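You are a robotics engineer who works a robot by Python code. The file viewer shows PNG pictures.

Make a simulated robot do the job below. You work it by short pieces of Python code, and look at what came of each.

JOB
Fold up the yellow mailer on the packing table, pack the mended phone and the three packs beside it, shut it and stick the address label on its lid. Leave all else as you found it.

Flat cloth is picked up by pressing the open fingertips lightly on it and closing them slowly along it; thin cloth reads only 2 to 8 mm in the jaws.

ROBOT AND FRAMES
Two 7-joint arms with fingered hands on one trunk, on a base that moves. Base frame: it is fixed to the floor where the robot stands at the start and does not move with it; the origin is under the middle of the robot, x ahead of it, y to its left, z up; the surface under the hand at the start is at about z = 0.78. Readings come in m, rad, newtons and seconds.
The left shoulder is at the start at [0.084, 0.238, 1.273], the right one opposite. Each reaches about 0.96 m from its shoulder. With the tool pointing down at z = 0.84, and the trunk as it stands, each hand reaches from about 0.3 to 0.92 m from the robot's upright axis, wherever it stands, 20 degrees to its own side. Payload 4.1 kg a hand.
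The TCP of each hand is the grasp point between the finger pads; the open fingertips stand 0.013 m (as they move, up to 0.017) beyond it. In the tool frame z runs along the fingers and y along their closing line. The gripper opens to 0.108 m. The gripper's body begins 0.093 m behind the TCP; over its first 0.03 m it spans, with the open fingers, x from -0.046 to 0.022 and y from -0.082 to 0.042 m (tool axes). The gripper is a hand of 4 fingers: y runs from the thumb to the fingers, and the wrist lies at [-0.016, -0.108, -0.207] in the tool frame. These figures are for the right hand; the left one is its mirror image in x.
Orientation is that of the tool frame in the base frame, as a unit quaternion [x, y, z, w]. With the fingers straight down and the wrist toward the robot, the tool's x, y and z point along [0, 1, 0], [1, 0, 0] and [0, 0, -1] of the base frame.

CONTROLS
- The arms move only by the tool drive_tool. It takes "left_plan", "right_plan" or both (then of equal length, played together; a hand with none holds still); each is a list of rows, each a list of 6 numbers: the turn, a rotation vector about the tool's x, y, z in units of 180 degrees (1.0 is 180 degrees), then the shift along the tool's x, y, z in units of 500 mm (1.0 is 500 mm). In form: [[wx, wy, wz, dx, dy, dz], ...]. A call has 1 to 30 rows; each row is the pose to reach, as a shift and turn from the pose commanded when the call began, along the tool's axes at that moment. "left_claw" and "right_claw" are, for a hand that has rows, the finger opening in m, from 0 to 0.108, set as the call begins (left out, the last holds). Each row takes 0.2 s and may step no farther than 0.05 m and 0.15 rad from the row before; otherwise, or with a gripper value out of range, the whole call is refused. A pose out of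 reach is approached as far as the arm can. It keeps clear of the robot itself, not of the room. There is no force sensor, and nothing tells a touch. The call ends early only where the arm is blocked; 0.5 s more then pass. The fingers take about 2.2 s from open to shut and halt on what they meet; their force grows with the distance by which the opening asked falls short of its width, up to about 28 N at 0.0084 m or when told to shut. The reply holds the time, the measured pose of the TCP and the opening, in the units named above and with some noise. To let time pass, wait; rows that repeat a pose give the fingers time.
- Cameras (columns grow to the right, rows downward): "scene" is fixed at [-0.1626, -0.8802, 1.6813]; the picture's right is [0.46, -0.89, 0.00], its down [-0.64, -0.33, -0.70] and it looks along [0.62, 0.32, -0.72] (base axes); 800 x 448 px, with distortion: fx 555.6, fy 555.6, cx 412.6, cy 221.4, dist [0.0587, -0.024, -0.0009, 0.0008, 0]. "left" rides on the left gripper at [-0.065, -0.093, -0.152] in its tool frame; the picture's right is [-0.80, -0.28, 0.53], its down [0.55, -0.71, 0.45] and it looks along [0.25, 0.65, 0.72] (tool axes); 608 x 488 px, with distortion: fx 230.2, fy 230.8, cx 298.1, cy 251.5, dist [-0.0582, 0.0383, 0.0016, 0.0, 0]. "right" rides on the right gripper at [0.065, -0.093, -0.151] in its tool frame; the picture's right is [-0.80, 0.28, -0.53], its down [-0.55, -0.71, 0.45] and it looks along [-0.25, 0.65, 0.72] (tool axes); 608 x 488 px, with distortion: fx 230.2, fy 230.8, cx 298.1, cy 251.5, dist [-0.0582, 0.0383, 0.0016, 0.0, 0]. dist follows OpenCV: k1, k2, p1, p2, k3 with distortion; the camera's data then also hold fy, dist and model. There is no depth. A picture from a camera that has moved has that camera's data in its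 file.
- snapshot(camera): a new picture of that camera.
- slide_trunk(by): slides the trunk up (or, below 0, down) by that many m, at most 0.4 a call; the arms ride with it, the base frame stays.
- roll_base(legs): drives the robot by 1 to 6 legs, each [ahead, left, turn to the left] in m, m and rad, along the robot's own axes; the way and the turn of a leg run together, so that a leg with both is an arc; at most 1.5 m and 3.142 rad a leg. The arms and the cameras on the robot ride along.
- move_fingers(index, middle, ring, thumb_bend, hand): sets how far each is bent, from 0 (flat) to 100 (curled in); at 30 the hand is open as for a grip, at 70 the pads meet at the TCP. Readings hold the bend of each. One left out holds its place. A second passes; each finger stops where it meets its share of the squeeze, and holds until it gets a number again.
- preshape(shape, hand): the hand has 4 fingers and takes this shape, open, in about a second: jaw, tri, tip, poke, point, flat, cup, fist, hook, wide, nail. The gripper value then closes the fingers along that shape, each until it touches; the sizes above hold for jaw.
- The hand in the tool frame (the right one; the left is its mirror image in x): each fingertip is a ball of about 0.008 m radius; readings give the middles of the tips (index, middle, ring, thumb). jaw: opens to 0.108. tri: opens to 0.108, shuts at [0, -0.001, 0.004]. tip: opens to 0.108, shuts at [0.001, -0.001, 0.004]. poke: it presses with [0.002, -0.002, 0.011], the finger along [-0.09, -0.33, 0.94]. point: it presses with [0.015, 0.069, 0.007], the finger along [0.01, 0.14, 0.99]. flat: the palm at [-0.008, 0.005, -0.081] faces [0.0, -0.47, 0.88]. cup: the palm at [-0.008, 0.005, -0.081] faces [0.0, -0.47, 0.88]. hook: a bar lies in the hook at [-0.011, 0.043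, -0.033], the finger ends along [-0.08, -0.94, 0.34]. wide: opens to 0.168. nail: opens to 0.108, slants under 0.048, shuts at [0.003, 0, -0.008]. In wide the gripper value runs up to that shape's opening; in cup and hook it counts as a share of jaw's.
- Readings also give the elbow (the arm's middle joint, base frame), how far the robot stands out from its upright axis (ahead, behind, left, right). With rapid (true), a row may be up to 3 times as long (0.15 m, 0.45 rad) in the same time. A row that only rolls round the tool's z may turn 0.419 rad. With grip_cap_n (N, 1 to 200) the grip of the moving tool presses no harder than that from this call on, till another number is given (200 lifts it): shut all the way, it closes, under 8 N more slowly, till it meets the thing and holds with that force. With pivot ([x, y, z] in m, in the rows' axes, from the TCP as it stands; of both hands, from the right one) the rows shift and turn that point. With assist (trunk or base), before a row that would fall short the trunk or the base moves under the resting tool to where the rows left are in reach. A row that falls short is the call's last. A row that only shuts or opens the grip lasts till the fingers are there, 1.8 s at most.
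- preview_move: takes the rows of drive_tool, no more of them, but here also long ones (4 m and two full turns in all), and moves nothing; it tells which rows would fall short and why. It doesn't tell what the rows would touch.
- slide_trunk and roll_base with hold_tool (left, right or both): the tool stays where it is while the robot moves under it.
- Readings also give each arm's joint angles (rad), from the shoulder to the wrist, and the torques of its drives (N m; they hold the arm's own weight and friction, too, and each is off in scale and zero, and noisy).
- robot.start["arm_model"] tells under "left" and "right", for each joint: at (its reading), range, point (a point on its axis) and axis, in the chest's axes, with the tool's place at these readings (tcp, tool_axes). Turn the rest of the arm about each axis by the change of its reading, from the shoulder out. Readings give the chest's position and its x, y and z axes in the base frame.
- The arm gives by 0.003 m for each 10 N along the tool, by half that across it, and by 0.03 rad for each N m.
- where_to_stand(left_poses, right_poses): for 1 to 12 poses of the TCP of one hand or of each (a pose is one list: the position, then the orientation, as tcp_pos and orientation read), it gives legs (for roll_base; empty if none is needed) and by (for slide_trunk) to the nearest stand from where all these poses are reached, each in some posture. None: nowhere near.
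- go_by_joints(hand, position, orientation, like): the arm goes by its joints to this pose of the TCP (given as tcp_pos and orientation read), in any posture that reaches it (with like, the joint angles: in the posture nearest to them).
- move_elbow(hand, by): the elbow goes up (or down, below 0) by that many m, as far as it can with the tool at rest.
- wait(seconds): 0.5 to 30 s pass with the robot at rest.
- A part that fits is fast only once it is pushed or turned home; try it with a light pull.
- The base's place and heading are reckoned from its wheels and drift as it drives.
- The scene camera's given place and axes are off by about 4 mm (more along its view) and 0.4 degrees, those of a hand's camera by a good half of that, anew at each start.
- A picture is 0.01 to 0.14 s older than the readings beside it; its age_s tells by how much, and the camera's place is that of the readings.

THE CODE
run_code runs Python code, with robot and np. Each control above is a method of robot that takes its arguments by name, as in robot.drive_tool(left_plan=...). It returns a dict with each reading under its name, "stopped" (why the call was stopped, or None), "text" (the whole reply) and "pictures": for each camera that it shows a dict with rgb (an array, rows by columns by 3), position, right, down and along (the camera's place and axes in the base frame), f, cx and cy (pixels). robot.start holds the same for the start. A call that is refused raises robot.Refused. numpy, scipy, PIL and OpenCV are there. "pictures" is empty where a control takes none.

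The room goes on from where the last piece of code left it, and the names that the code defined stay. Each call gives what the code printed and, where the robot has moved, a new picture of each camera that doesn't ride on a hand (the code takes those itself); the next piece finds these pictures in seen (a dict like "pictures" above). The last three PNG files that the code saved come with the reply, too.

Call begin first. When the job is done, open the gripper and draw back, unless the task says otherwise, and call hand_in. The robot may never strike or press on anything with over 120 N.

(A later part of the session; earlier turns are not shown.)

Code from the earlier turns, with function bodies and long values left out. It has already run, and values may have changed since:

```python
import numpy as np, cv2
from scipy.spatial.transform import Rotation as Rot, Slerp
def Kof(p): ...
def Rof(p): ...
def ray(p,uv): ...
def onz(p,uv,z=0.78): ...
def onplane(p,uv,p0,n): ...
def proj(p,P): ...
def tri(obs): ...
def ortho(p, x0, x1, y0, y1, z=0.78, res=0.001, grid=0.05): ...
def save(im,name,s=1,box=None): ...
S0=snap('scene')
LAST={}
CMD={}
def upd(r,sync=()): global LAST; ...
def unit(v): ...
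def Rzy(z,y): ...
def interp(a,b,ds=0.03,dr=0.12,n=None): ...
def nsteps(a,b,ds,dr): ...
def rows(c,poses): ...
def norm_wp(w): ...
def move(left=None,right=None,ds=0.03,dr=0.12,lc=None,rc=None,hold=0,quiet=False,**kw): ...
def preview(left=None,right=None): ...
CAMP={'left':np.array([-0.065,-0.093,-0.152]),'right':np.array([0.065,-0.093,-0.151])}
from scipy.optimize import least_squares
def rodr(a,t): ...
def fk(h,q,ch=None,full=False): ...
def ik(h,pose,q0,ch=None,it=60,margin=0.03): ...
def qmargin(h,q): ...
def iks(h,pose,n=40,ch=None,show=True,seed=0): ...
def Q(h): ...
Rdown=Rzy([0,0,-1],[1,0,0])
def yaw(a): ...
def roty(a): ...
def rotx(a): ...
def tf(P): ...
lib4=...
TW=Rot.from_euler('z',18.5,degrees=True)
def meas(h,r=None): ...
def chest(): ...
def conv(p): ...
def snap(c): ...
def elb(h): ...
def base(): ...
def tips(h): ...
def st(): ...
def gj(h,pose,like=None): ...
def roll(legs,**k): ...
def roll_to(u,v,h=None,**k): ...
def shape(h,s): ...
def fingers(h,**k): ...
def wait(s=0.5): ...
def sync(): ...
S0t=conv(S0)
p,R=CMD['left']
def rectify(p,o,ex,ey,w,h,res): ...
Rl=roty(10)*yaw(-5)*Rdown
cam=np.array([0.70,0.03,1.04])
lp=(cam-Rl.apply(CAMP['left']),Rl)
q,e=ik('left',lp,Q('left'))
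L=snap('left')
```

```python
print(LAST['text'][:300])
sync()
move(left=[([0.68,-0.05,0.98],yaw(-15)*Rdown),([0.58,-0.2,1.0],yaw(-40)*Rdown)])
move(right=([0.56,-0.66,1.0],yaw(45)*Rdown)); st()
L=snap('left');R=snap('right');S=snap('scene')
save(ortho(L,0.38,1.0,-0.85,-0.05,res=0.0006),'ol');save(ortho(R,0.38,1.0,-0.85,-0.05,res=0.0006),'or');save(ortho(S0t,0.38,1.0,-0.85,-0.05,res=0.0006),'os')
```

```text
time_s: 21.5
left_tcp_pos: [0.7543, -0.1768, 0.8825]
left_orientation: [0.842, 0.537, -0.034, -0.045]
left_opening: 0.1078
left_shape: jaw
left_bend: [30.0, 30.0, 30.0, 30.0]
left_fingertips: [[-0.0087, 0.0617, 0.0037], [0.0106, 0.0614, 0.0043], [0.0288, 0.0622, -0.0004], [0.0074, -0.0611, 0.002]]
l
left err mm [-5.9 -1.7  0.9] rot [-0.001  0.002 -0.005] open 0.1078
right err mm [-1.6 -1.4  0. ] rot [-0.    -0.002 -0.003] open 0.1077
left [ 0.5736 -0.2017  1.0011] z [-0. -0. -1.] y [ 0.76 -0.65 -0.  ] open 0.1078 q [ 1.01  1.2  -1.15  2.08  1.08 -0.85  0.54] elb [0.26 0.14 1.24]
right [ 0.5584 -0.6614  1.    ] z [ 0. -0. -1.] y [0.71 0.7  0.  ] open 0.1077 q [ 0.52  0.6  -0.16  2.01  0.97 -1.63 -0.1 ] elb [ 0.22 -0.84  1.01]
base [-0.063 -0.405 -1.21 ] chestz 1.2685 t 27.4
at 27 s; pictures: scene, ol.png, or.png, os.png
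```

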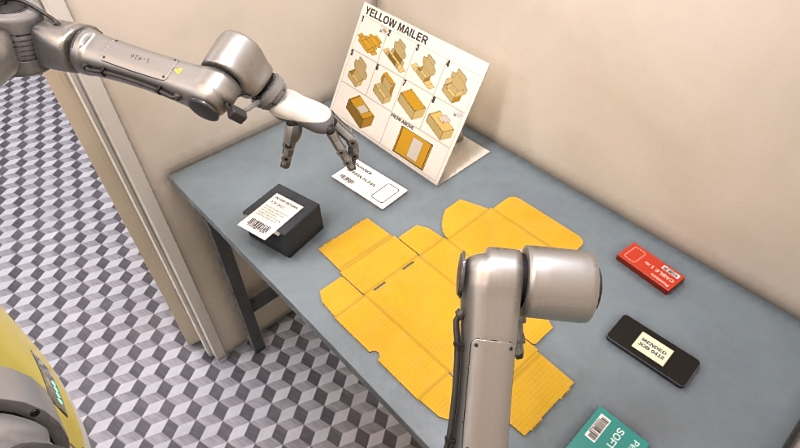

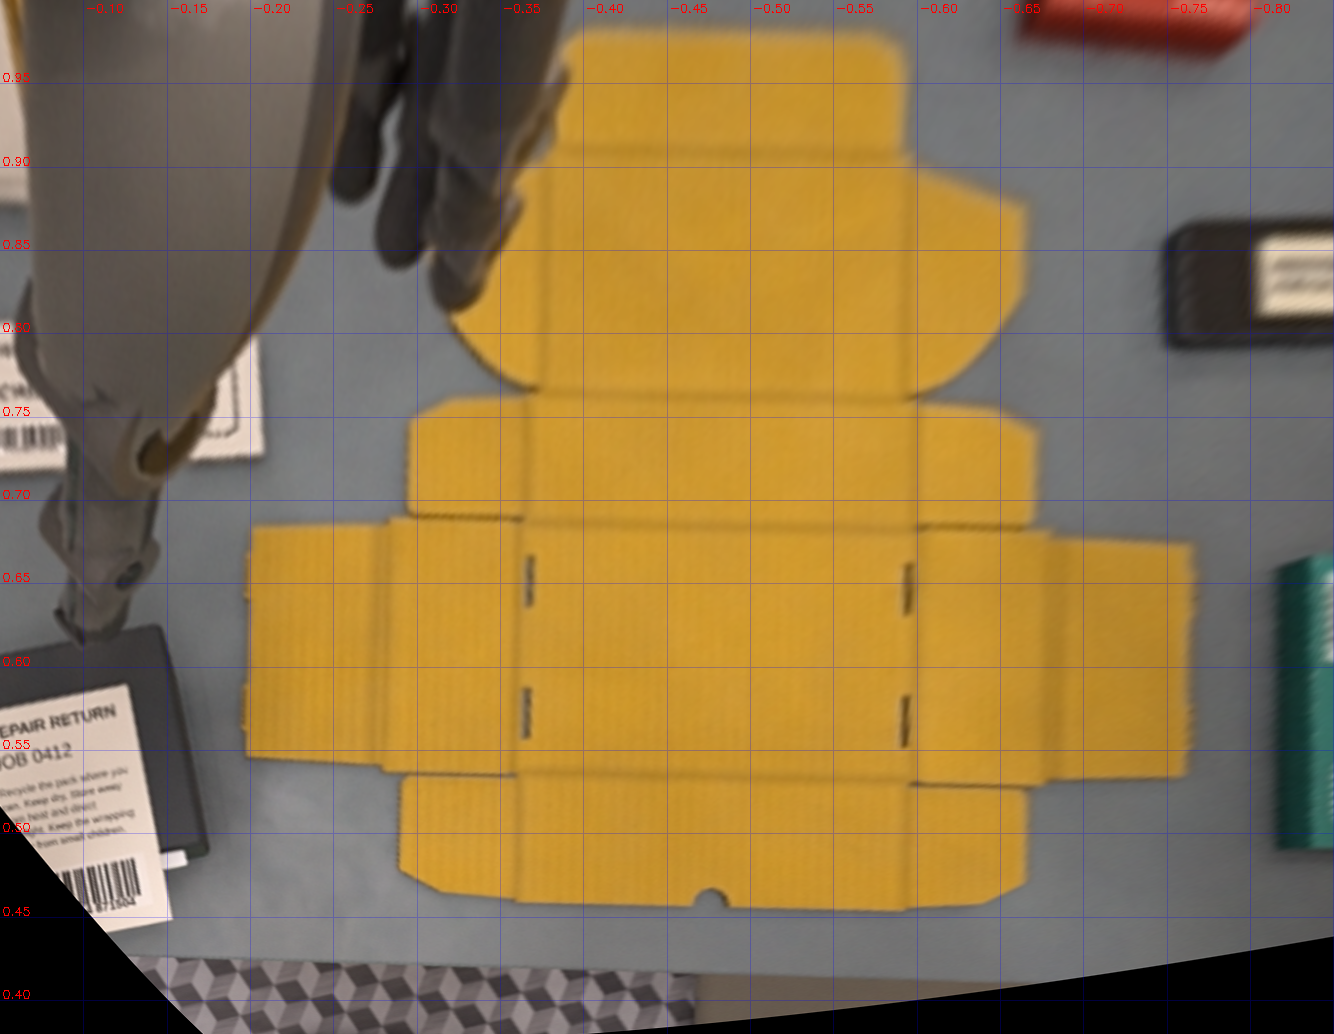

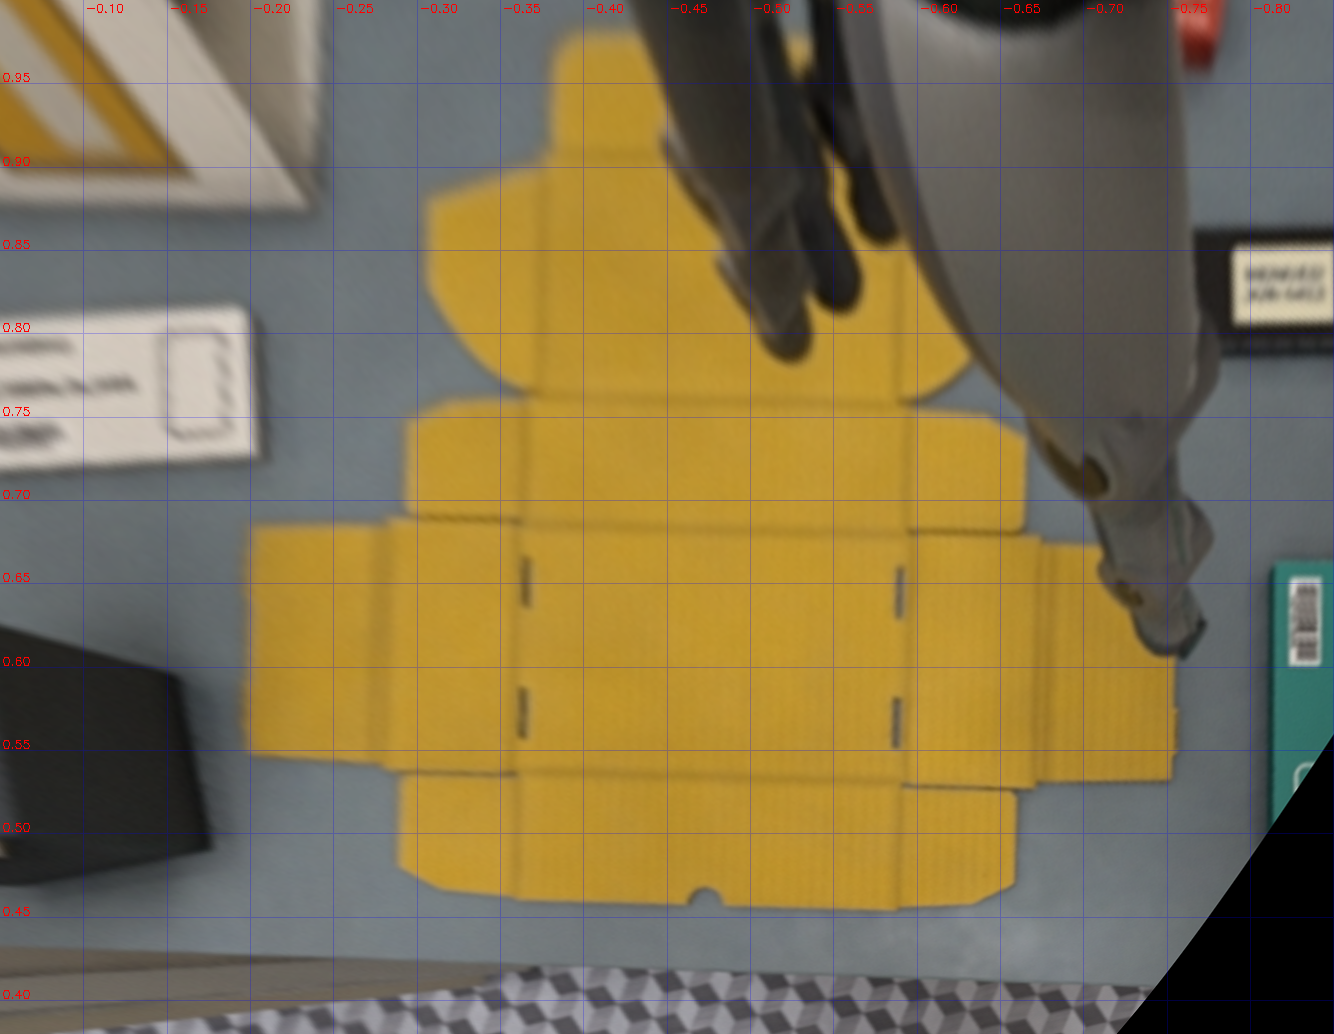

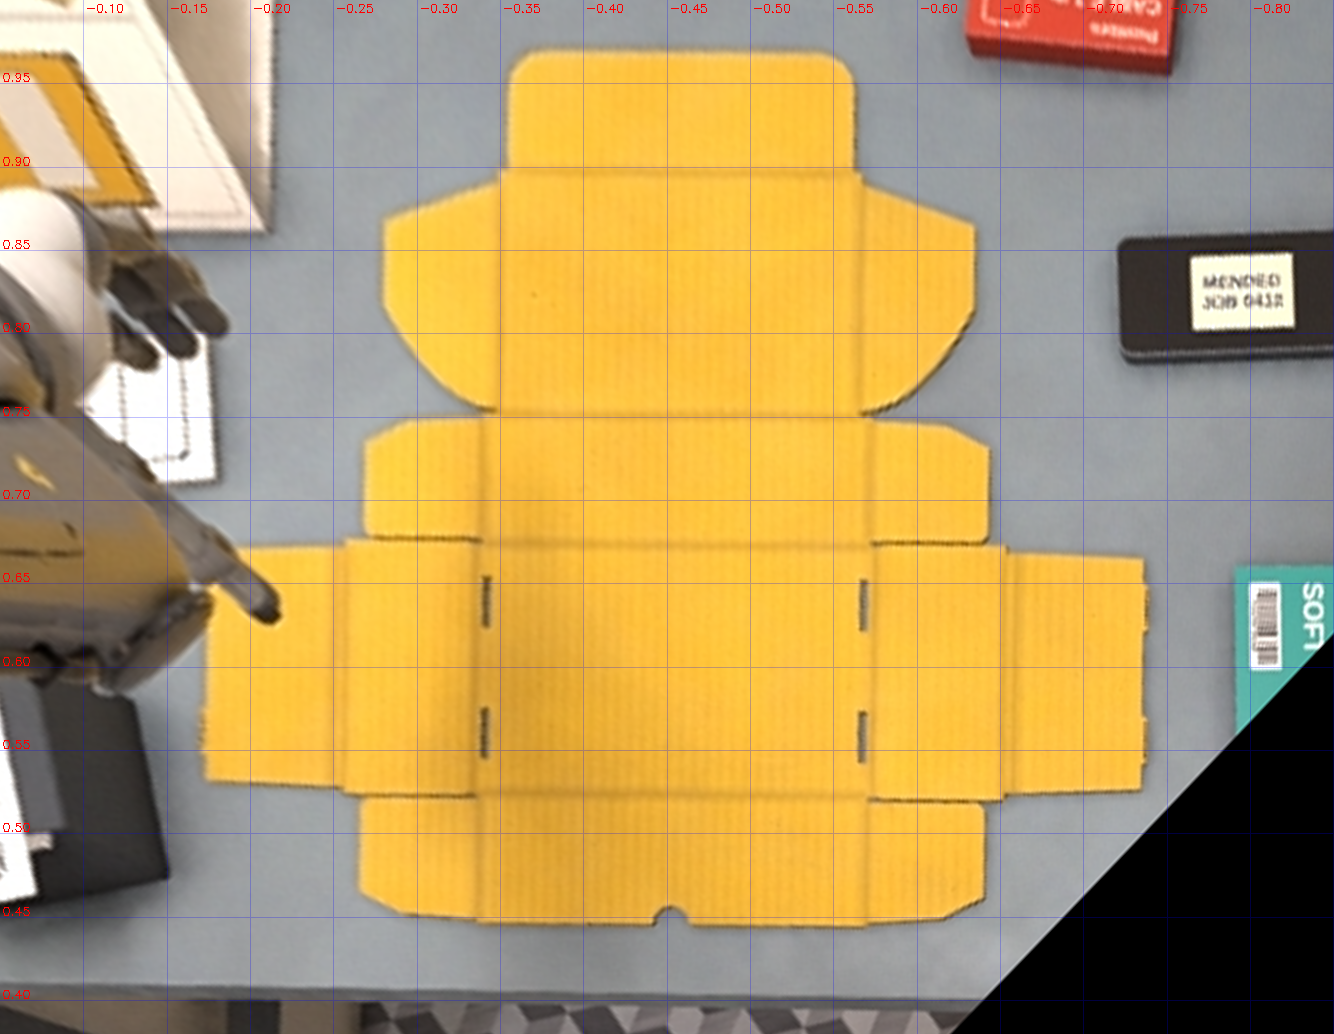

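```python
lib5 = r'''
_move0=move if move.__name__=='move' else _move0
def pred(h,wps,show=True,q0=None,start=None):
    q=Q(h) if q0 is None else np.array(q0); cur=start or CMD[h]; emax=0; mm=9; E=[]
    for w in norm_wp(wps):
        for ps in interp(cur,w,0.02,0.1):
            q,e=ik(h,ps,q,it=12,margin=0.0); emax=max(emax,e); mm=min(mm,qmargin(h,q).min()); E.append(fk(h,q,full=True)[2][3])
        cur=w
    E=np.array(E); out=E[:,1].max() if h=='left' else E[:,1].min()
    if show: print(h,'pred q',np.round(q,2),'ikerr %.4f marg %.2f elbV %.2f elbZmin %.2f'%(emax,mm,out,E[:,2].min()))
    return dict(q=q,e=emax,m=mm,out=out,zmin=E[:,2].min())
def moveg(left=None,right=None,force=False,**k):
    for h,w in (('left',left),('right',right)):
        if w is None: continue
        r=pred(h,w,show=False)
        bad=r['e']>0.008 or (h=='left' and r['out']>0.16) or (h=='right' and r['out']<-0.955) or r['zmin']<0.87
        if bad:
            pred(h,w)
            if not force: raise RuntimeError('guard: '+h)
    ok=_move0(left=left,right=right,**k)
    if elb('left')[1]>0.15 or elb('right')[1]<-0.945: print('ELBOW NEAR WALL',elb('left'),elb('right'))
    if not ok: raise RuntimeError('stopped')
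    return ok
move=moveg
def rect(p,o,ex,ey,w,h,res):
    a=np.arange(0,w,res); b=np.arange(0,h,res); A,B=np.meshgrid(a,b)
    P=np.array(o)+A.reshape(-1,1)*np.array(ex)+B.reshape(-1,1)*np.array(ey)
    uv=proj(p,P).astype(np.float32)
    return cv2.remap(p['rgb'],uv[:,0].reshape(A.shape),uv[:,1].reshape(A.shape),cv2.INTER_CUBIC)
def toolview(p,pose,x=0.0,y0=-0.13,y1=0.13,z0=-0.17,z1=0.03,res=0.0005):
    P,R=pose; M=R.as_matrix()
    im=np.ascontiguousarray(rect(p,P+R.apply([x,y1,z0]),-M[:,1],M[:,2],y1-y0,z1-z0,res)); ov=im.copy()
    for y in np.arange(-0.2,0.2,0.02):
        c=int(round((y1-y)/res)); cv2.line(ov,(c,0),(c,im.shape[0]),(255,0,0) if abs(y)<1e-6 else (0,0,255),1)
    for z in np.arange(-0.2,0.1,0.02):
        c=int(round((z-z0)/res)); cv2.line(ov,(0,c),(im.shape[1],c),(255,0,0) if abs(z)<1e-6 else (0,0,255),1)
    return cv2.addWeighted(im,0.7,ov,0.3,0)
'''
open('lib5.py','w').write(lib5); exec(lib5)
Lsv,Rsv=L,R
sync()
lp=([0.58,-0.28,1.02],yaw(-20)*roty(-35)*Rdown); rp=([0.66,-0.50,1.02],yaw(90)*Rdown)
pred('left',lp);pred('right',rp)
move(left=lp,right=rp); st()
L=snap('left'); print(L['position']); save(L,'l',2); save(toolview(L,meas('right')),'tv')
```

```text
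left pred q [ 0.53  0.86 -0.9   2.15 -0.15 -0.93  1.19] ikerr 0.0000 marg 0.34 elbV 0.14 elbZmin 1.05
right pred q [ 1.04  0.39 -0.39  1.27  1.32 -1.65 -0.84] ikerr 0.0000 marg 0.36 elbV -0.83 elbZmin 1.02
left err mm [ 2.2  3.3 -0.2] rot [-0.003 -0.001  0.001] open 0.1078
right err mm [-1.2 -0.6 -2.3] rot [ 0.    -0.     0.003] open 0.1077
left [ 0.5822 -0.2767  1.0198] z [ 0.54 -0.2  -0.82] y [ 0.77 -0.28  0.58] open 0.1078 q [ 0.52  0.86 -0.88  2.16 -0.14 -0.92  1.18] elb [0.21 0.09 1.06]
right [ 0.6588 -0.5006  1.0177] z [ 0.  0. -1.] y [-0.  1.  0.] open 0.1077 q [ 1.03  0.39 -0.4   1.3   1.32 -1.65 -0.83] elb [ 0.37 -0.72  1.12]
base [-0.063 -0.405 -1.21 ] chestz 1.268 t 30.4
[ 0.4071 -0.282   1.0902]
at 30 s; pictures: scene, l.png, tv.png
```

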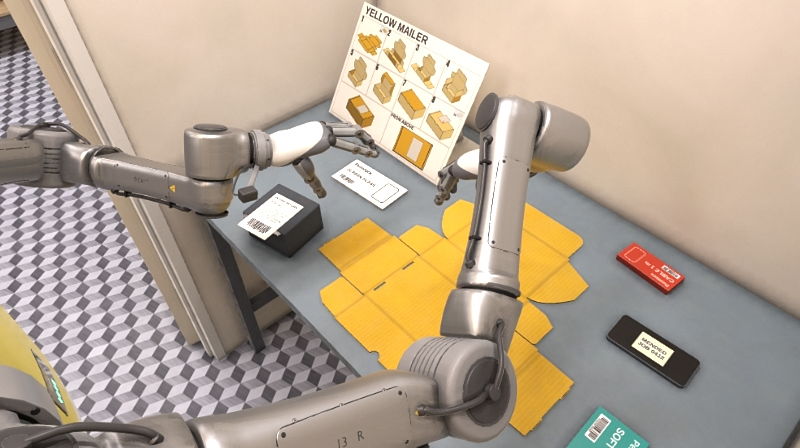

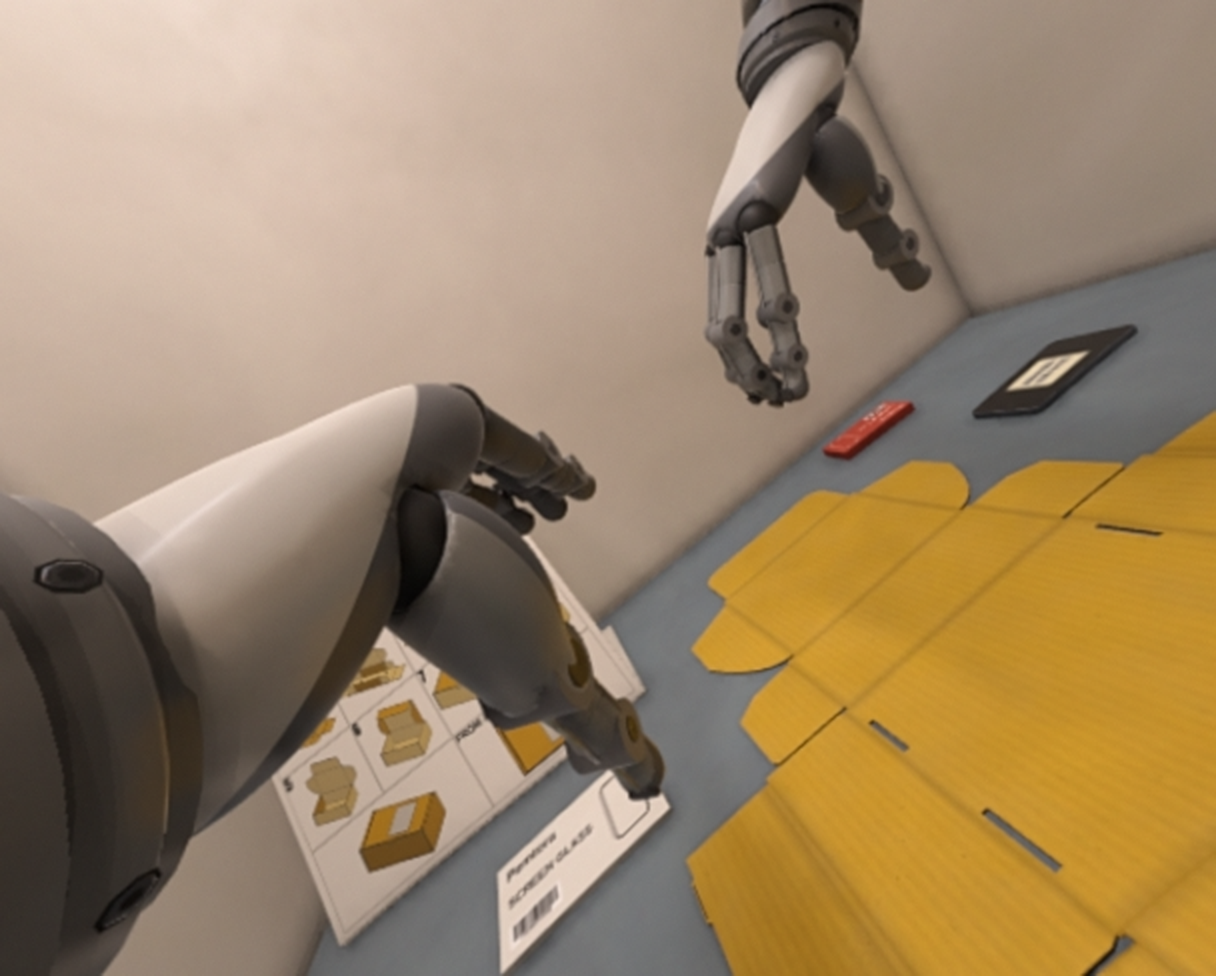

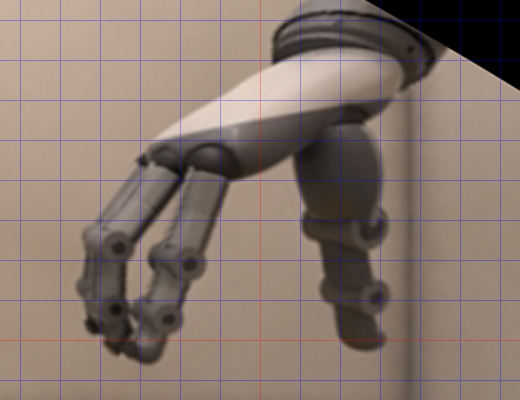

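```python
rp=([0.59,-0.47,1.02],yaw(44)*Rdown)
move(right=rp)
ims=[];
def rec(lbl):
    L=snap('left'); im=toolview(L,meas('right'),z0=-0.15,z1=0.03,y0=-0.10,y1=0.13,res=0.0005); cv2.putText(im,lbl,(5,20),0,0.7,(255,255,0),2); ims.append(im)
    print(lbl,LAST['right_opening'],LAST['right_bend'],LAST['right_fingertips'])
def claw(h,w,n=3,**k):
    a={h+'_plan':[[0.]*6]*n,h+'_claw':float(w)}; a.update(k)
    r=robot.drive_tool(**a); upd(r)
    if r['stopped']: print('STOPPED',r['stopped'])
    return r
rec('jaw'); claw('right',0.05); rec('jaw.05'); claw('right',0.0); rec('jaw0')
shape('right','nail'); rec('nail'); claw('right',0.04); rec('nail.04'); claw('right',0.0); rec('nail0')
def grid(ims,n): 
    ims=list(ims)
    while len(ims)%n: ims.append(np.zeros_like(ims[0]))
    return np.vstack([np.hstack(ims[i:i+n]) for i in range(0,len(ims),n)])
save(grid(ims,3),'g1'); ims=[]
for s in ['poke','point','flat','hook','wide','tip']:
    shape('right',s); rec(s)
save(grid(ims,3),'g2')
```

```text
right err mm [-1.2  3.9 -1.6] rot [ 0.005  0.003 -0.001] open 0.1077
jaw 0.1077 [30.0, 30.0, 30.0, 30.0] [[0.009, 0.0611, 0.0039], [-0.0111, 0.0623, 0.0044], [-0.028, 0.0626, 0.0004], [-0.0071, -0.0608, 0.0021]]
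jaw.05 0.0507 [52.0, 51.0, 51.0, 51.0] [[0.008, 0.0325, 0.0043], [-0.0105, 0.0331, 0.0035], [-0.0265, 0.0324, -0.0007], [-0.0032, -0.0328, 0.0032]]
jaw0 0.0002 [70.0, 73.0, 71.0, 73.0] [[0.0087, 0.0058, 0.005], [-0.0107, -0.0025, 0.0011], [-0.0269, 0.0048, -0.0005], [0.0013, -0.0009, 0.0007]]
nail 0.1026 [32.0, 92.0, 94.0, 31.0] [[0.0012, 0.0578, 0.0038], [-0.0104, -0.0067, -0.0479], [-0.0275, -0.0093, -0.0584], [-0.0053, -0.0534, 0.0043]]
nail.04 0.0395 [62.0, 93.0, 95.0, 28.0] [[0.0011, 0.0266, -0.0079], [-0.0096, -0.0037, -0.0507], [-0.0271, -0.0077, -0.0599], [-0.0011, -0.0297, -0.008]]
nail0 0.0003 [74.0, 97.0, 99.0, 77.0] [[0.0034, 0.004, -0.0082], [-0.0104, -0.0034, -0.0577], [-0.0275, -0.0069, -0.0663], [0.0024, -0.0054, -0.0102]]
poke 0.0003 [67.0, 90.0, 92.0, 100.0] [[0.0019, 0.0054, 0.0044], [-0.0089, -0.0035, -0.046], [-0.0276, -0.0083, -0.0531], [0.0061, -0.0006, -0.04]]
point 0.0003 [27.0, 95.0, 96.0, 93.0] [[0.0138, 0.065, 0.0018], [-0.011, -0.0088, -0.0537], [-0.0269, -0.0121, -0.061], [0.0108, 0.0355, -0.0274]]
flat 0.0003 [2.0, 2.0, 7.0, 32.0] [[0.0121, 0.0999, -0.0217], [-0.0119, 0.1114, -0.017], [-0.034, 0.0971, -0.0182], [0.0141, 0.0521, -0.029]]
hook 0.0399 [41.0, 49.0, 51.0, 73.0] [[0.0089, 0.0528, -0.012], [-0.0108, 0.0419, -0.0108], [-0.031, 0.0389, -0.0141], [0.0136, 0.0476, -0.0244]]
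wide 0.1576 [12.0, 15.0, 12.0, 0.0] [[0.0098, 0.0905, -0.0197], [-0.0111, 0.0899, -0.0177], [-0.0283, 0.0895, -0.0206], [-0.01, -0.0847, -0.0111]]
tip 0.1033 [30.0, 92.0, 92.0, 28.0] [[0.0006, 0.0624, 0.0028], [-0.0101, -0.0029, -0.049], [-0.0281, -0.0077, -0.0533], [-0.009, -0.0615, 0.0018]]
at 50 s; pictures: scene, g1.png, g2.png
```

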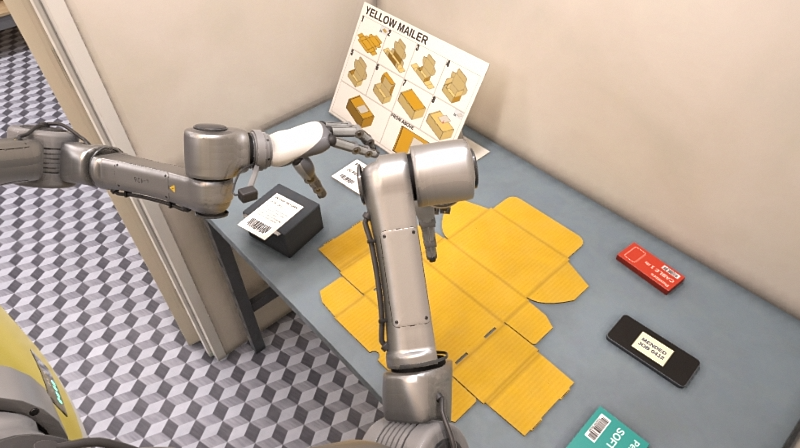

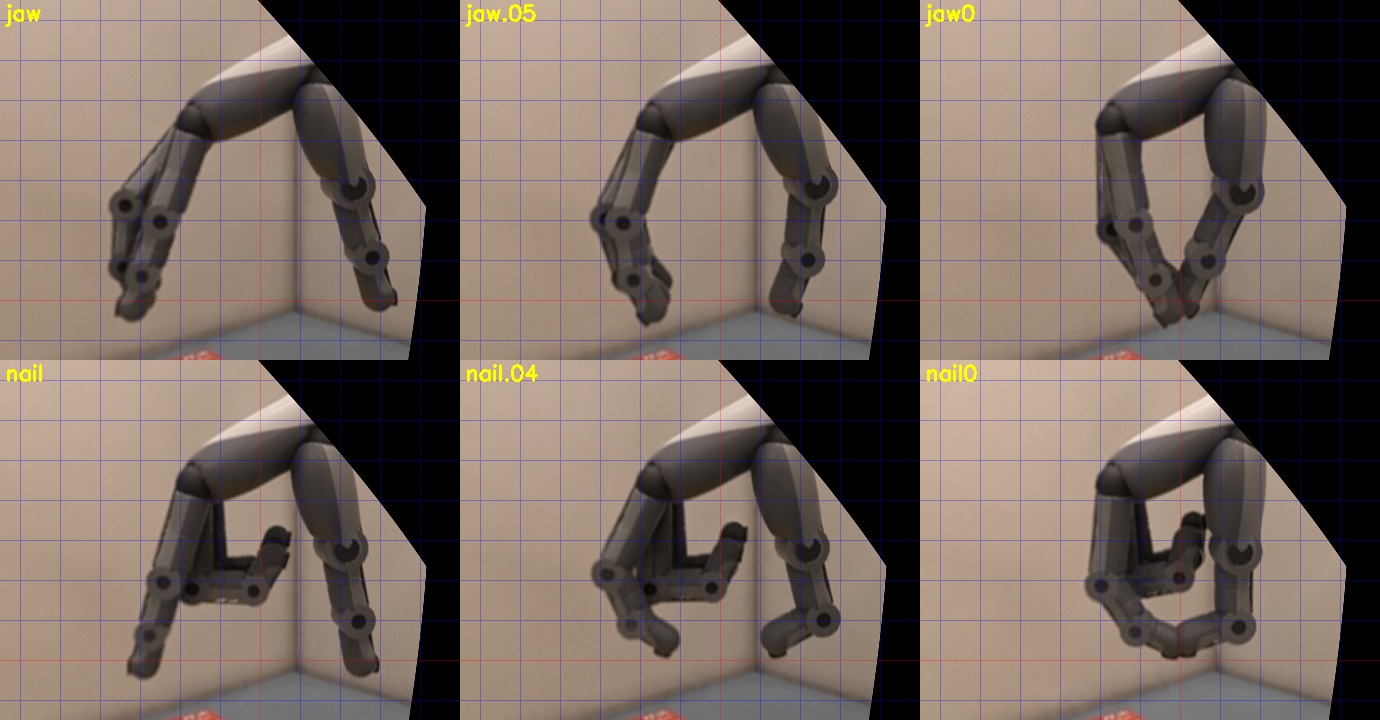

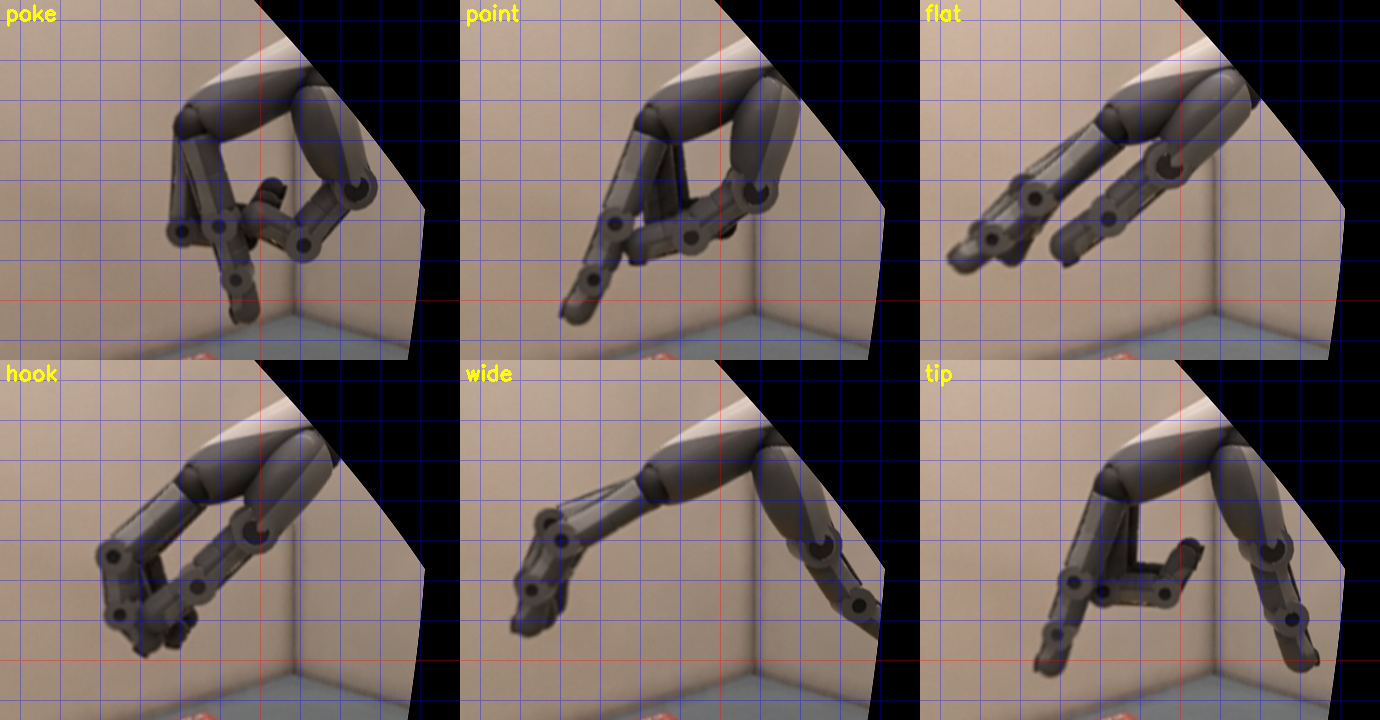

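```python
shape('right','jaw'); claw('right',0.108); sync()
views=[('left',Lsv),('right',Rsv)]
move(right=([0.56,-0.72,1.0],yaw(45)*Rdown))
for p,R_ in [([0.56,-0.28,0.93],yaw(-20)*Rdown),([0.60,-0.33,0.90],yaw(-70)*Rdown),([0.62,-0.30,0.95],yaw(-90)*roty(10)*Rdown),([0.48,-0.36,0.92],yaw(5)*roty(10)*Rdown),([0.52,-0.22,1.0],yaw(-30)*Rdown)]:
    move(left=(p,R_),hold=2); views.append(('left',snap('left'))); views[-1][1]['tool']=meas('left')
move(left=([0.58,-0.16,1.0],yaw(-45)*Rdown))
for p,R_ in [([0.56,-0.66,0.93],yaw(20)*Rdown),([0.60,-0.62,0.90],yaw(70)*Rdown),([0.62,-0.62,0.95],yaw(90)*roty(10)*Rdown),([0.48,-0.58,0.92],yaw(-5)*roty(10)*Rdown),([0.52,-0.70,1.0],yaw(30)*Rdown)]:
    move(right=(p,R_),hold=2); views.append(('right',snap('right'))); views[-1][1]['tool']=meas('right')
st()
save(grid([v[1]['rgb'] for v in views],4),'g',0.66)
```

```text
right err mm [-1.8 -1.  -0.5] rot [-0.003  0.007 -0.006] open 0.1055
left err mm [0.1 1.3 1. ] rot [-0.001 -0.001  0.003] open 0.1078
left err mm [ 0.2 -1.2  1.4] rot [0.006 0.    0.006] open 0.1078
left err mm [0.2 1.5 0.1] rot [ 0.    -0.     0.002] open 0.1078
left err mm [-0.7 -0.2 -1.7] rot [-0.003 -0.001  0.005] open 0.1078
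left err mm [ 0.8 -1.3  0.3] rot [ 0.001 -0.002  0.006] open 0.1078
left err mm [-0.9  1.9 -0.3] rot [ 0.001 -0.006  0.01 ] open 0.1078
right err mm [ 0.6 -3.9 -0.9] rot [ 0.001  0.002 -0.001] open 0.1055
right err mm [-0.3 -3.1  0.2] rot [-0.006  0.004  0.001] open 0.1055
right err mm [ 0.7 -4.   0.7] rot [-0.006  0.001  0.   ] open 0.1055
right err mm [ 0.  -1.9 -1. ] rot [-0.005  0.004 -0.005] open 0.1055
right err mm [ 1.2 -3.8  0.8] rot [-0.006  0.002  0.002] open 0.1055
left [ 0.5788 -0.1583  1.0003] z [ 0.01  0.   -1.  ] y [ 0.71 -0.7   0.  ] open 0.1078 q [ 1.07  1.29 -1.23  2.02  1.26 -0.73  0.31] elb [0.25 0.14 1.27]
right [ 0.5212 -0.7038  1.0008] z [-0.   -0.01 -1.  ] y [ 0.87  0.5  -0.  ] open 0.1055 q [ 0.4   0.68 -0.13  2.17  0.87 -1.62  0.14] elb [ 0.18 -0.87  1.01]
base [-0.063 -0.405 -1.21 ] chestz 1.2686 t 78.9
at 79 s; pictures: scene, g.png
```

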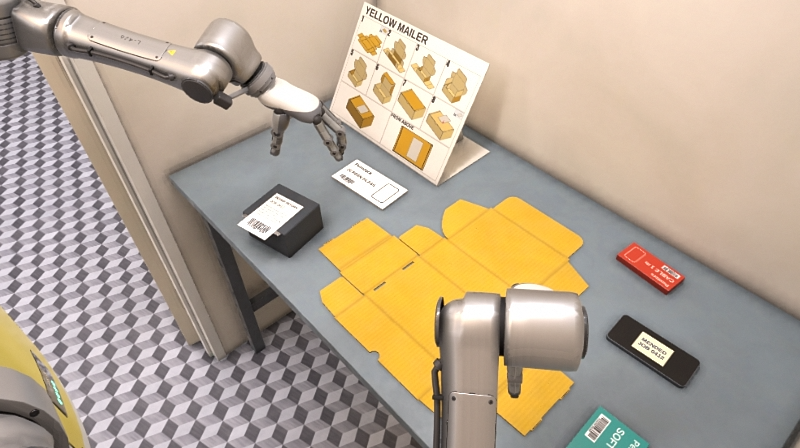

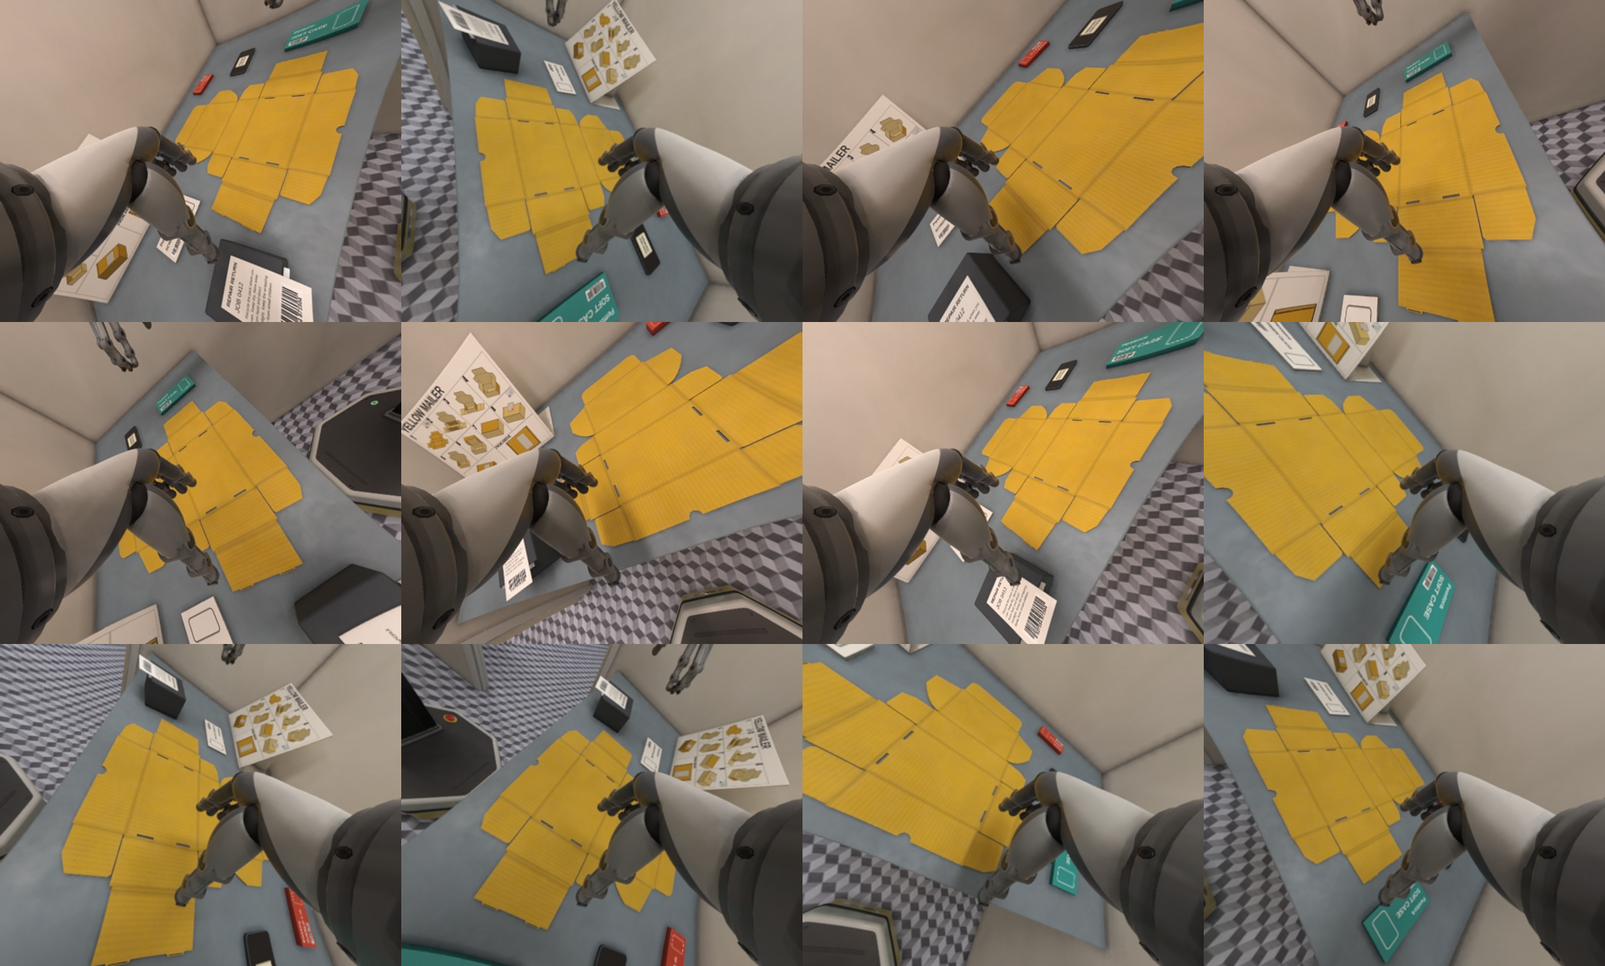

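```python
RES=0.0006; X1=1.02; Y1=-0.10
def yel(im):
    f=im.astype(np.float32); return (f[...,0]+f[...,1]-2*f[...,2])/(f.sum(2)+30)
def orth(p,z=0.783): return ortho(p,0.38,X1,-0.85,Y1,z=z,res=RES,grid=0)
ref=yel(orth(S0t,0.78))
# features picked in the earlier scene ortho (x1=1.0,y1=-0.05)
pk=[(487,602),(485,733),(863,605),(862,737),(670,910),(360,888),(985,897),(207,778),(1142,790),(1143,559),(366,440),(989,448),(384,220),(975,226),(510,60),(850,60),(360,797),(985,802),(366,538),(989,544),(500,178),(860,178)]
F0=np.array([[1.0-r*0.0006,-0.05-c*0.0006] for c,r in pk])
def rc(P): return int(round((X1-P[0])/RES)),int(round((Y1-P[1])/RES))
obs=[]
for vi,(h,p) in enumerate(views):
    o=orth(p); y=yel(o)
    for fi,f in enumerate(F0):
        r,c=rc(f); w=32 if fi<4 else 24
        T=ref[r-w:r+w+1,c-w:c+w+1]
        r2,c2=rc(f+[0.011,-0.025]); s=16
        Wn=y[r2-w-s:r2+w+s+1,c2-w-s:c2+w+s+1]
        if Wn.shape!=(2*(w+s)+1,)*2 or (o[r2-w:r2+w,c2-w:c2+w].sum(2)==0).any(): continue
        m=cv2.matchTemplate(Wn,T,cv2.TM_CCOEFF_NORMED); _,mx,_,(j,i)=cv2.minMaxLoc(m)
        if mx<(0.85 if fi<4 else 0.965) or min(i,j)==0 or max(i,j)==2*s: continue
        di=0.5*(m[i-1,j]-m[i+1,j])/(m[i-1,j]-2*m[i,j]+m[i+1,j]); dj=0.5*(m[i,j-1]-m[i,j+1])/(m[i,j-1]-2*m[i,j]+m[i,j+1])
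        P=[X1-(r2-s+i+di)*RES,Y1-(c2-s+j+dj)*RES,0.783]
        obs.append((vi,fi,proj(p,P)[0]))
sobs=[proj(S0t,[X1-rc(f)[0]*RES,Y1-rc(f)[1]*RES,0.78])[0] for f in F0]
print(len(obs),np.bincount([o[0] for o in obs]),np.bincount([o[1] for o in obs]))
def corr(p,d):
    q=dict(p); M=Rof(p); u,_,vt=np.linalg.svd(M); M=u@vt
    q['position']=np.array(p['position'])+d[:3]@M
    M2=Rot.from_rotvec(d[3:6]).as_matrix()@M
    q['right'],q['down'],q['along']=M2
    return q
nf=len(F0); nv=len(views)
def res(x,zfix=None):
    dl,dr,dsn=x[:6],x[6:12],x[12:18]; z=x[18]; F=x[19:19+2*nf].reshape(-1,2); dv=x[19+2*nf:].reshape(-1,6)
    P=np.c_[F,np.full(nf,z)]
    cams=[corr(p,(dl if h=='left' else dr)+dv[i]) for i,(h,p) in enumerate(views)]
    pr=[proj(c,P) for c in cams]
    r=[(pr[vi][fi]-uv)/0.5 for vi,fi,uv in obs]
    r+=list((proj(corr(S0t,dsn),P)-np.array(sobs))/0.5)
    pri=np.r_[dl[:3]/0.003,dl[3:]/0.005,dr[:3]/0.003,dr[3:]/0.005,dsn[:3]/0.05,dsn[3:]/0.05,(dv[:,:3]/0.0006).ravel(),(dv[:,3:]/0.002).ravel()]
    if zfix: pri=np.r_[pri,(z-zfix)/0.0003]
    return np.r_[np.ravel(r),pri]
x0=np.r_[np.zeros(18),0.783,(F0+[0.011,-0.025]).ravel(),np.zeros(6*nv)]
sol=least_squares(res,x0,loss='soft_l1',x_scale=0.002,max_nfev=30); x=sol.x
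print('L',x[:6],'\nR',x[6:12],'\nS',x[12:18],'\nz',x[18],'rms',np.sqrt(np.mean(res(x)[:2*len(obs)]**2))*0.5)
print(x[19:19+2*nf].reshape(-1,2)); print(x[19+2*nf:].reshape(-1,6))
```

```text
166 [15 17 14  9 13 16 17 15 12 12  7 19] [ 6  6  8  8 12 10  9  7  6  5  8  8  6  4  7  6  9 10 10 10  7  4]
L [ 0.0021  0.0003  0.0003  0.0043 -0.0047 -0.0051] 
R [-0.0001 -0.0006 -0.004   0.0035  0.0046  0.0011] 
S [ 0.0105  0.0106  0.0002 -0.0008 -0.0109 -0.0107] 
z 0.7783257358989836 rms 0.16620024711722445
[[ 0.6474 -0.3656]
 [ 0.569  -0.363 ]
 [ 0.6419 -0.5898]
 [ 0.5632 -0.5881]
 [ 0.4619 -0.4717]
 [ 0.4775 -0.288 ]
 [ 0.4671 -0.6603]
 [ 0.5453 -0.1974]
 [ 0.5291 -0.7553]
 [ 0.6665 -0.7579]
 [ 0.7449 -0.2951]
 [ 0.7349 -0.6666]
 [ 0.8763 -0.3079]
 [ 0.8675 -0.6603]
 [ 0.9704 -0.3844]
 [ 0.968  -0.587 ]
 [ 0.5325 -0.2885]
 [ 0.5232 -0.6608]
 [ 0.6868 -0.2942]
 [ 0.6768 -0.6655]
 [ 0.9003 -0.377 ]
 [ 0.8961 -0.5916]]
[[-0.0002 -0.      0.0001 -0.0005  0.0009 -0.0009]
 [-0.0001 -0.0001  0.0004  0.0004  0.0005 -0.0006]
 [-0.0002  0.0001 -0.0003  0.001   0.0002  0.0006]
 [ 0.0003  0.0004  0.      0.0018 -0.001  -0.0004]
 [-0.     -0.0002  0.0008  0.      0.0004  0.0003]
 [ 0.0004 -0.0003  0.     -0.0002 -0.0008  0.0002]
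 [-0.0001  0.     -0.0003 -0.0013 -0.0003 -0.0005]
 [ 0.0001  0.0001  0.0007  0.0007 -0.0003  0.0014]
 [ 0.0002 -0.0003 -0.0005 -0.0023 -0.0008  0.    ]
 [ 0.0001  0.0001 -0.0002 -0.0001 -0.0009  0.0002]
 [-0.0001  0.0002 -0.0002  0.0007  0.0005  0.    ]
 [-0.0003 -0.0001 -0.0001  0.0003  0.002  -0.0007]]
at 79 s; pictures: none, as the robot has not moved
```

```python
CAL={'left':x[:6].copy(),'right':x[6:12].copy(),'scene':x[12:18].copy()}; FE=x[19:19+2*nf].reshape(-1,2).copy()
lib6=r'''
def corr(p,d):
    q=dict(p); M=Rof(p); u,_,vt=np.linalg.svd(M); M=u@vt
    q['position']=np.array(p['position'])+d[:3]@M
    M2=Rot.from_rotvec(d[3:6]).as_matrix()@M
    q['right'],q['down'],q['along']=M2
    return q
def snap(c):
    r=robot.snapshot(camera=c)
    return corr(conv(r['pictures'][c]),CAL[c])
def avgmeas(h,n=2):
    ps=[];qs=[]
    for i in range(n):
        wait(0.5); m=meas(h); ps.append(m[0]); qs.append(m[1].as_quat())
    return np.mean(ps,0),Rot.from_quat(qs).mean()
def goto(left=None,right=None,**k):
    # free-air move, then trim so that the measured pose is the wanted one
    q=k.pop('quiet',False)
    move(left=left,right=right,quiet=True,**k)
    T={h:norm_wp(w)[-1] for h,w in (('left',left),('right',right)) if w is not None}
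    ms={h:[] for h in T}
    for i in range(2):
        wait(0.5)
        for h in T: ms[h].append(meas(h))
    for h in T: CMD[h]=(np.mean([m[0] for m in ms[h]],0),Rot.from_quat([m[1].as_quat() for m in ms[h]]).mean())
    move(**T,hold=1,quiet=q)
def at(h,P,R,tp):
    # pose that puts tool point tp at P
    return (np.array(P,float)-R.apply(tp),R)
def tp(h,i): return np.array(LAST[h+'_fingertips'][i])
'''
open('lib6.py','w').write(lib6); exec(lib6)
shape('right','poke')
Rr=yaw(20)*Rdown; t=tp('right',0); print(t)
goto(right=at('right',[0.475,-0.72,0.80],Rr,t))
for z in np.arange(0.792,0.7795,-0.001):
    move(right=at('right',[0.475,-0.72,z],Rr,t),quiet=True,hold=1)
    print('%.3f'%z,tips('right')[0],tp('right',0),LAST['right_bend'][0],LAST['right_joint torques'])
    if tips('right')[0][2]-z>0.0035: break
move(right=at('right',[0.475,-0.72,0.81],Rr,t))
```

```text
[0.0028 0.007  0.0046]
right err mm [-1.5 -0.3 -1.2] rot [-0.001  0.003 -0.001] open 0.0
0.792 [ 0.4669 -0.7213  0.7927] [0.0029 0.0013 0.0028] 71.0 [8.85, 7.59, 4.0, 7.41, -1.31, 0.78, 0.31]
0.791 [ 0.4666 -0.7221  0.7916] [0.0029 0.0013 0.0028] 71.0 [8.98, 6.55, 3.92, 7.65, -1.38, 0.76, 0.31]
0.790 [ 0.4669 -0.7222  0.7916] [0.0029 0.0013 0.0028] 71.0 [9.07, 7.67, 3.89, 7.48, -1.24, 0.78, 0.39]
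0.789 [ 0.4678 -0.7219  0.7908] [0.0029 0.0013 0.0028] 71.0 [9.61, 5.75, 3.36, 7.38, -1.34, 0.77, 0.39]
0.788 [ 0.4681 -0.7219  0.7891] [0.0029 0.0013 0.0028] 71.0 [9.67, 6.52, 3.75, 7.57, -1.21, 0.75, 0.36]
0.787 [ 0.4648 -0.7213  0.788 ] [ 0.003  -0.0004  0.003 ] 71.0 [9.17, 6.82, 3.7, 7.25, -1.33, 0.44, 0.42]
0.786 [ 0.4662 -0.7216  0.7881] [ 0.003  -0.0004  0.003 ] 71.0 [8.34, 6.68, 3.27, 6.63, -1.27, 0.75, 0.39]
0.785 [ 0.4664 -0.7217  0.7886] [0.0027 0.0002 0.003 ] 71.0 [7.97, 6.62, 2.59, 6.17, -0.79, 0.19, 0.35]
right err mm [-1.2  3.4  1.1] rot [ 0.002 -0.001 -0.001] open 0.0
at 90 s; pictures: scene
```

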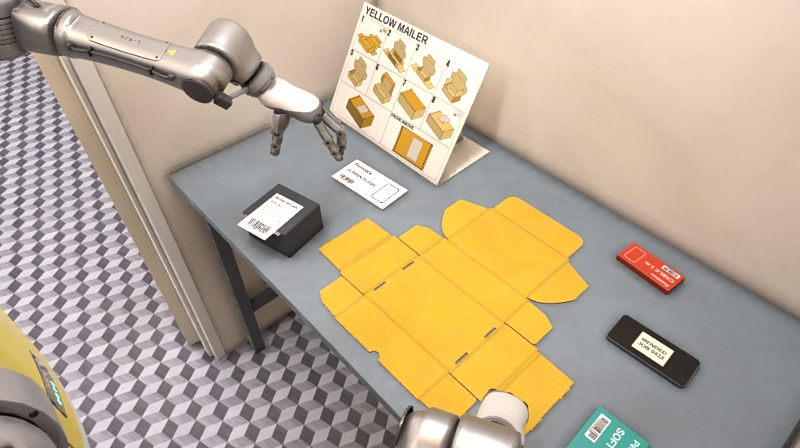

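```python
sol=least_squares(res,x,loss='soft_l1',x_scale=0.002,max_nfev=30,kwargs=dict(zfix=0.781)); x=sol.x
CAL={'left':x[:6].copy(),'right':x[6:12].copy(),'scene':x[12:18].copy()}; FE=x[19:19+2*nf].reshape(-1,2).copy()
print(CAL,np.sqrt(np.mean(res(x)[:2*len(obs)]**2))*0.5, FE[:5],FE[:4].mean(0))
S0c=corr(S0t,CAL['scene'])
move(right=([0.47,-0.62,0.86],yaw(0)*Rdown))
shape('right','nail'); claw('right',0.04)
Rl=yaw(-90)*Rdown
goto(left=[([0.60,-0.36,0.93],Rl),([0.60,-0.415,0.81],Rl)],lc=0.06)
print(tips('left'))
for z in np.arange(0.798,0.787,-0.002):
    move(left=([0.60,-0.415,z],Rl),quiet=True,hold=1)
    print('%.3f'%z,meas('left')[0],tips('left')[:,2],LAST['left_joint torques'])
goto(right=at('right',[0.436,-0.545,0.81],Rdown,tp('right',3)))
st(); print(tips('right'))
L=snap('left');R=snap('right');save(L,'l',2);save(R,'r',2)
```

```text
{'left': array([ 0.001 , -0.0007, -0.0012,  0.0041, -0.0047, -0.0051]), 'right': array([ 0.0009, -0.0018, -0.0056,  0.0035,  0.0045,  0.001 ]), 'scene': array([ 0.0103,  0.009 , -0.0005, -0.0008, -0.011 , -0.0107])} 0.1672703394750003 [[ 0.6472 -0.3657]
 [ 0.5689 -0.3631]
 [ 0.6417 -0.5897]
 [ 0.5631 -0.5879]
 [ 0.462  -0.4717]] [ 0.6052 -0.4766]
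right err mm [-5.2 -0.3  0. ] rot [ 0.008 -0.003  0.002] open 0.0
left err mm [ 0.5 -0.6  1.2] rot [ 0.003 -0.004 -0.002] open 0.0596
[[ 0.5927 -0.4526  0.8075]
 [ 0.6102 -0.4521  0.8072]
 [ 0.6278 -0.454   0.811 ]
 [ 0.6051 -0.3777  0.8085]]
0.798 [ 0.6007 -0.4144  0.7977] [0.794  0.7937 0.7975 0.795 ] [26.02, 5.74, 9.45, 2.56, -0.58, 0.61, -0.01]
0.796 [ 0.6012 -0.4154  0.7976] [0.7939 0.7936 0.7974 0.7949] [26.14, 5.14, 9.38, 2.52, -0.6, 0.63, 0.02]
0.794 [ 0.6007 -0.4153  0.7947] [0.7911 0.7908 0.7945 0.7919] [25.32, 4.81, 8.2, 1.74, -0.57, 0.33, 0.0]
0.792 [ 0.6007 -0.4157  0.7946] [0.791  0.7907 0.7944 0.7918] [22.86, 3.81, 7.3, 1.82, -0.41, 0.18, -0.08]
0.790 [ 0.6009 -0.4158  0.7946] [0.7899 0.7911 0.7949 0.7915] [18.24, 3.37, 4.33, 1.23, -0.42, -0.43, -0.15]
0.788 [ 0.602  -0.4166  0.7946] [0.7912 0.7909 0.7948 0.7912] [16.48, 3.2, 2.41, 0.48, -0.52, -0.5, -0.17]
right err mm [-2.2 -0.1  1.5] rot [ 0.005 -0.004 -0.001] open 0.0399
left [ 0.6009 -0.4162  0.7955] z [ 0.01 -0.   -1.  ] y [-0. -1.  0.] open 0.0602 q [ 1.09  0.47 -1.31  1.25  1.68 -0.8  -0.8 ] elb [ 0.38 -0.09  1.12]
right [ 0.462  -0.5441  0.8021] z [ 0.  0. -1.] y [ 1. -0.  0.] open 0.0399 q [ 0.12  0.23 -0.61  1.99 -0.14 -1.42  0.68] elb [ 0.07 -0.71  0.9 ]
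base [-0.063 -0.405 -1.21 ] chestz 1.2673 t 109.0
[[ 0.4901 -0.5434  0.8104]
 [ 0.4576 -0.5541  0.8523]
 [ 0.4544 -0.5717  0.8617]
 [ 0.4338 -0.5451  0.8114]]
at 109 s; pictures: scene, l.png, r.png
```

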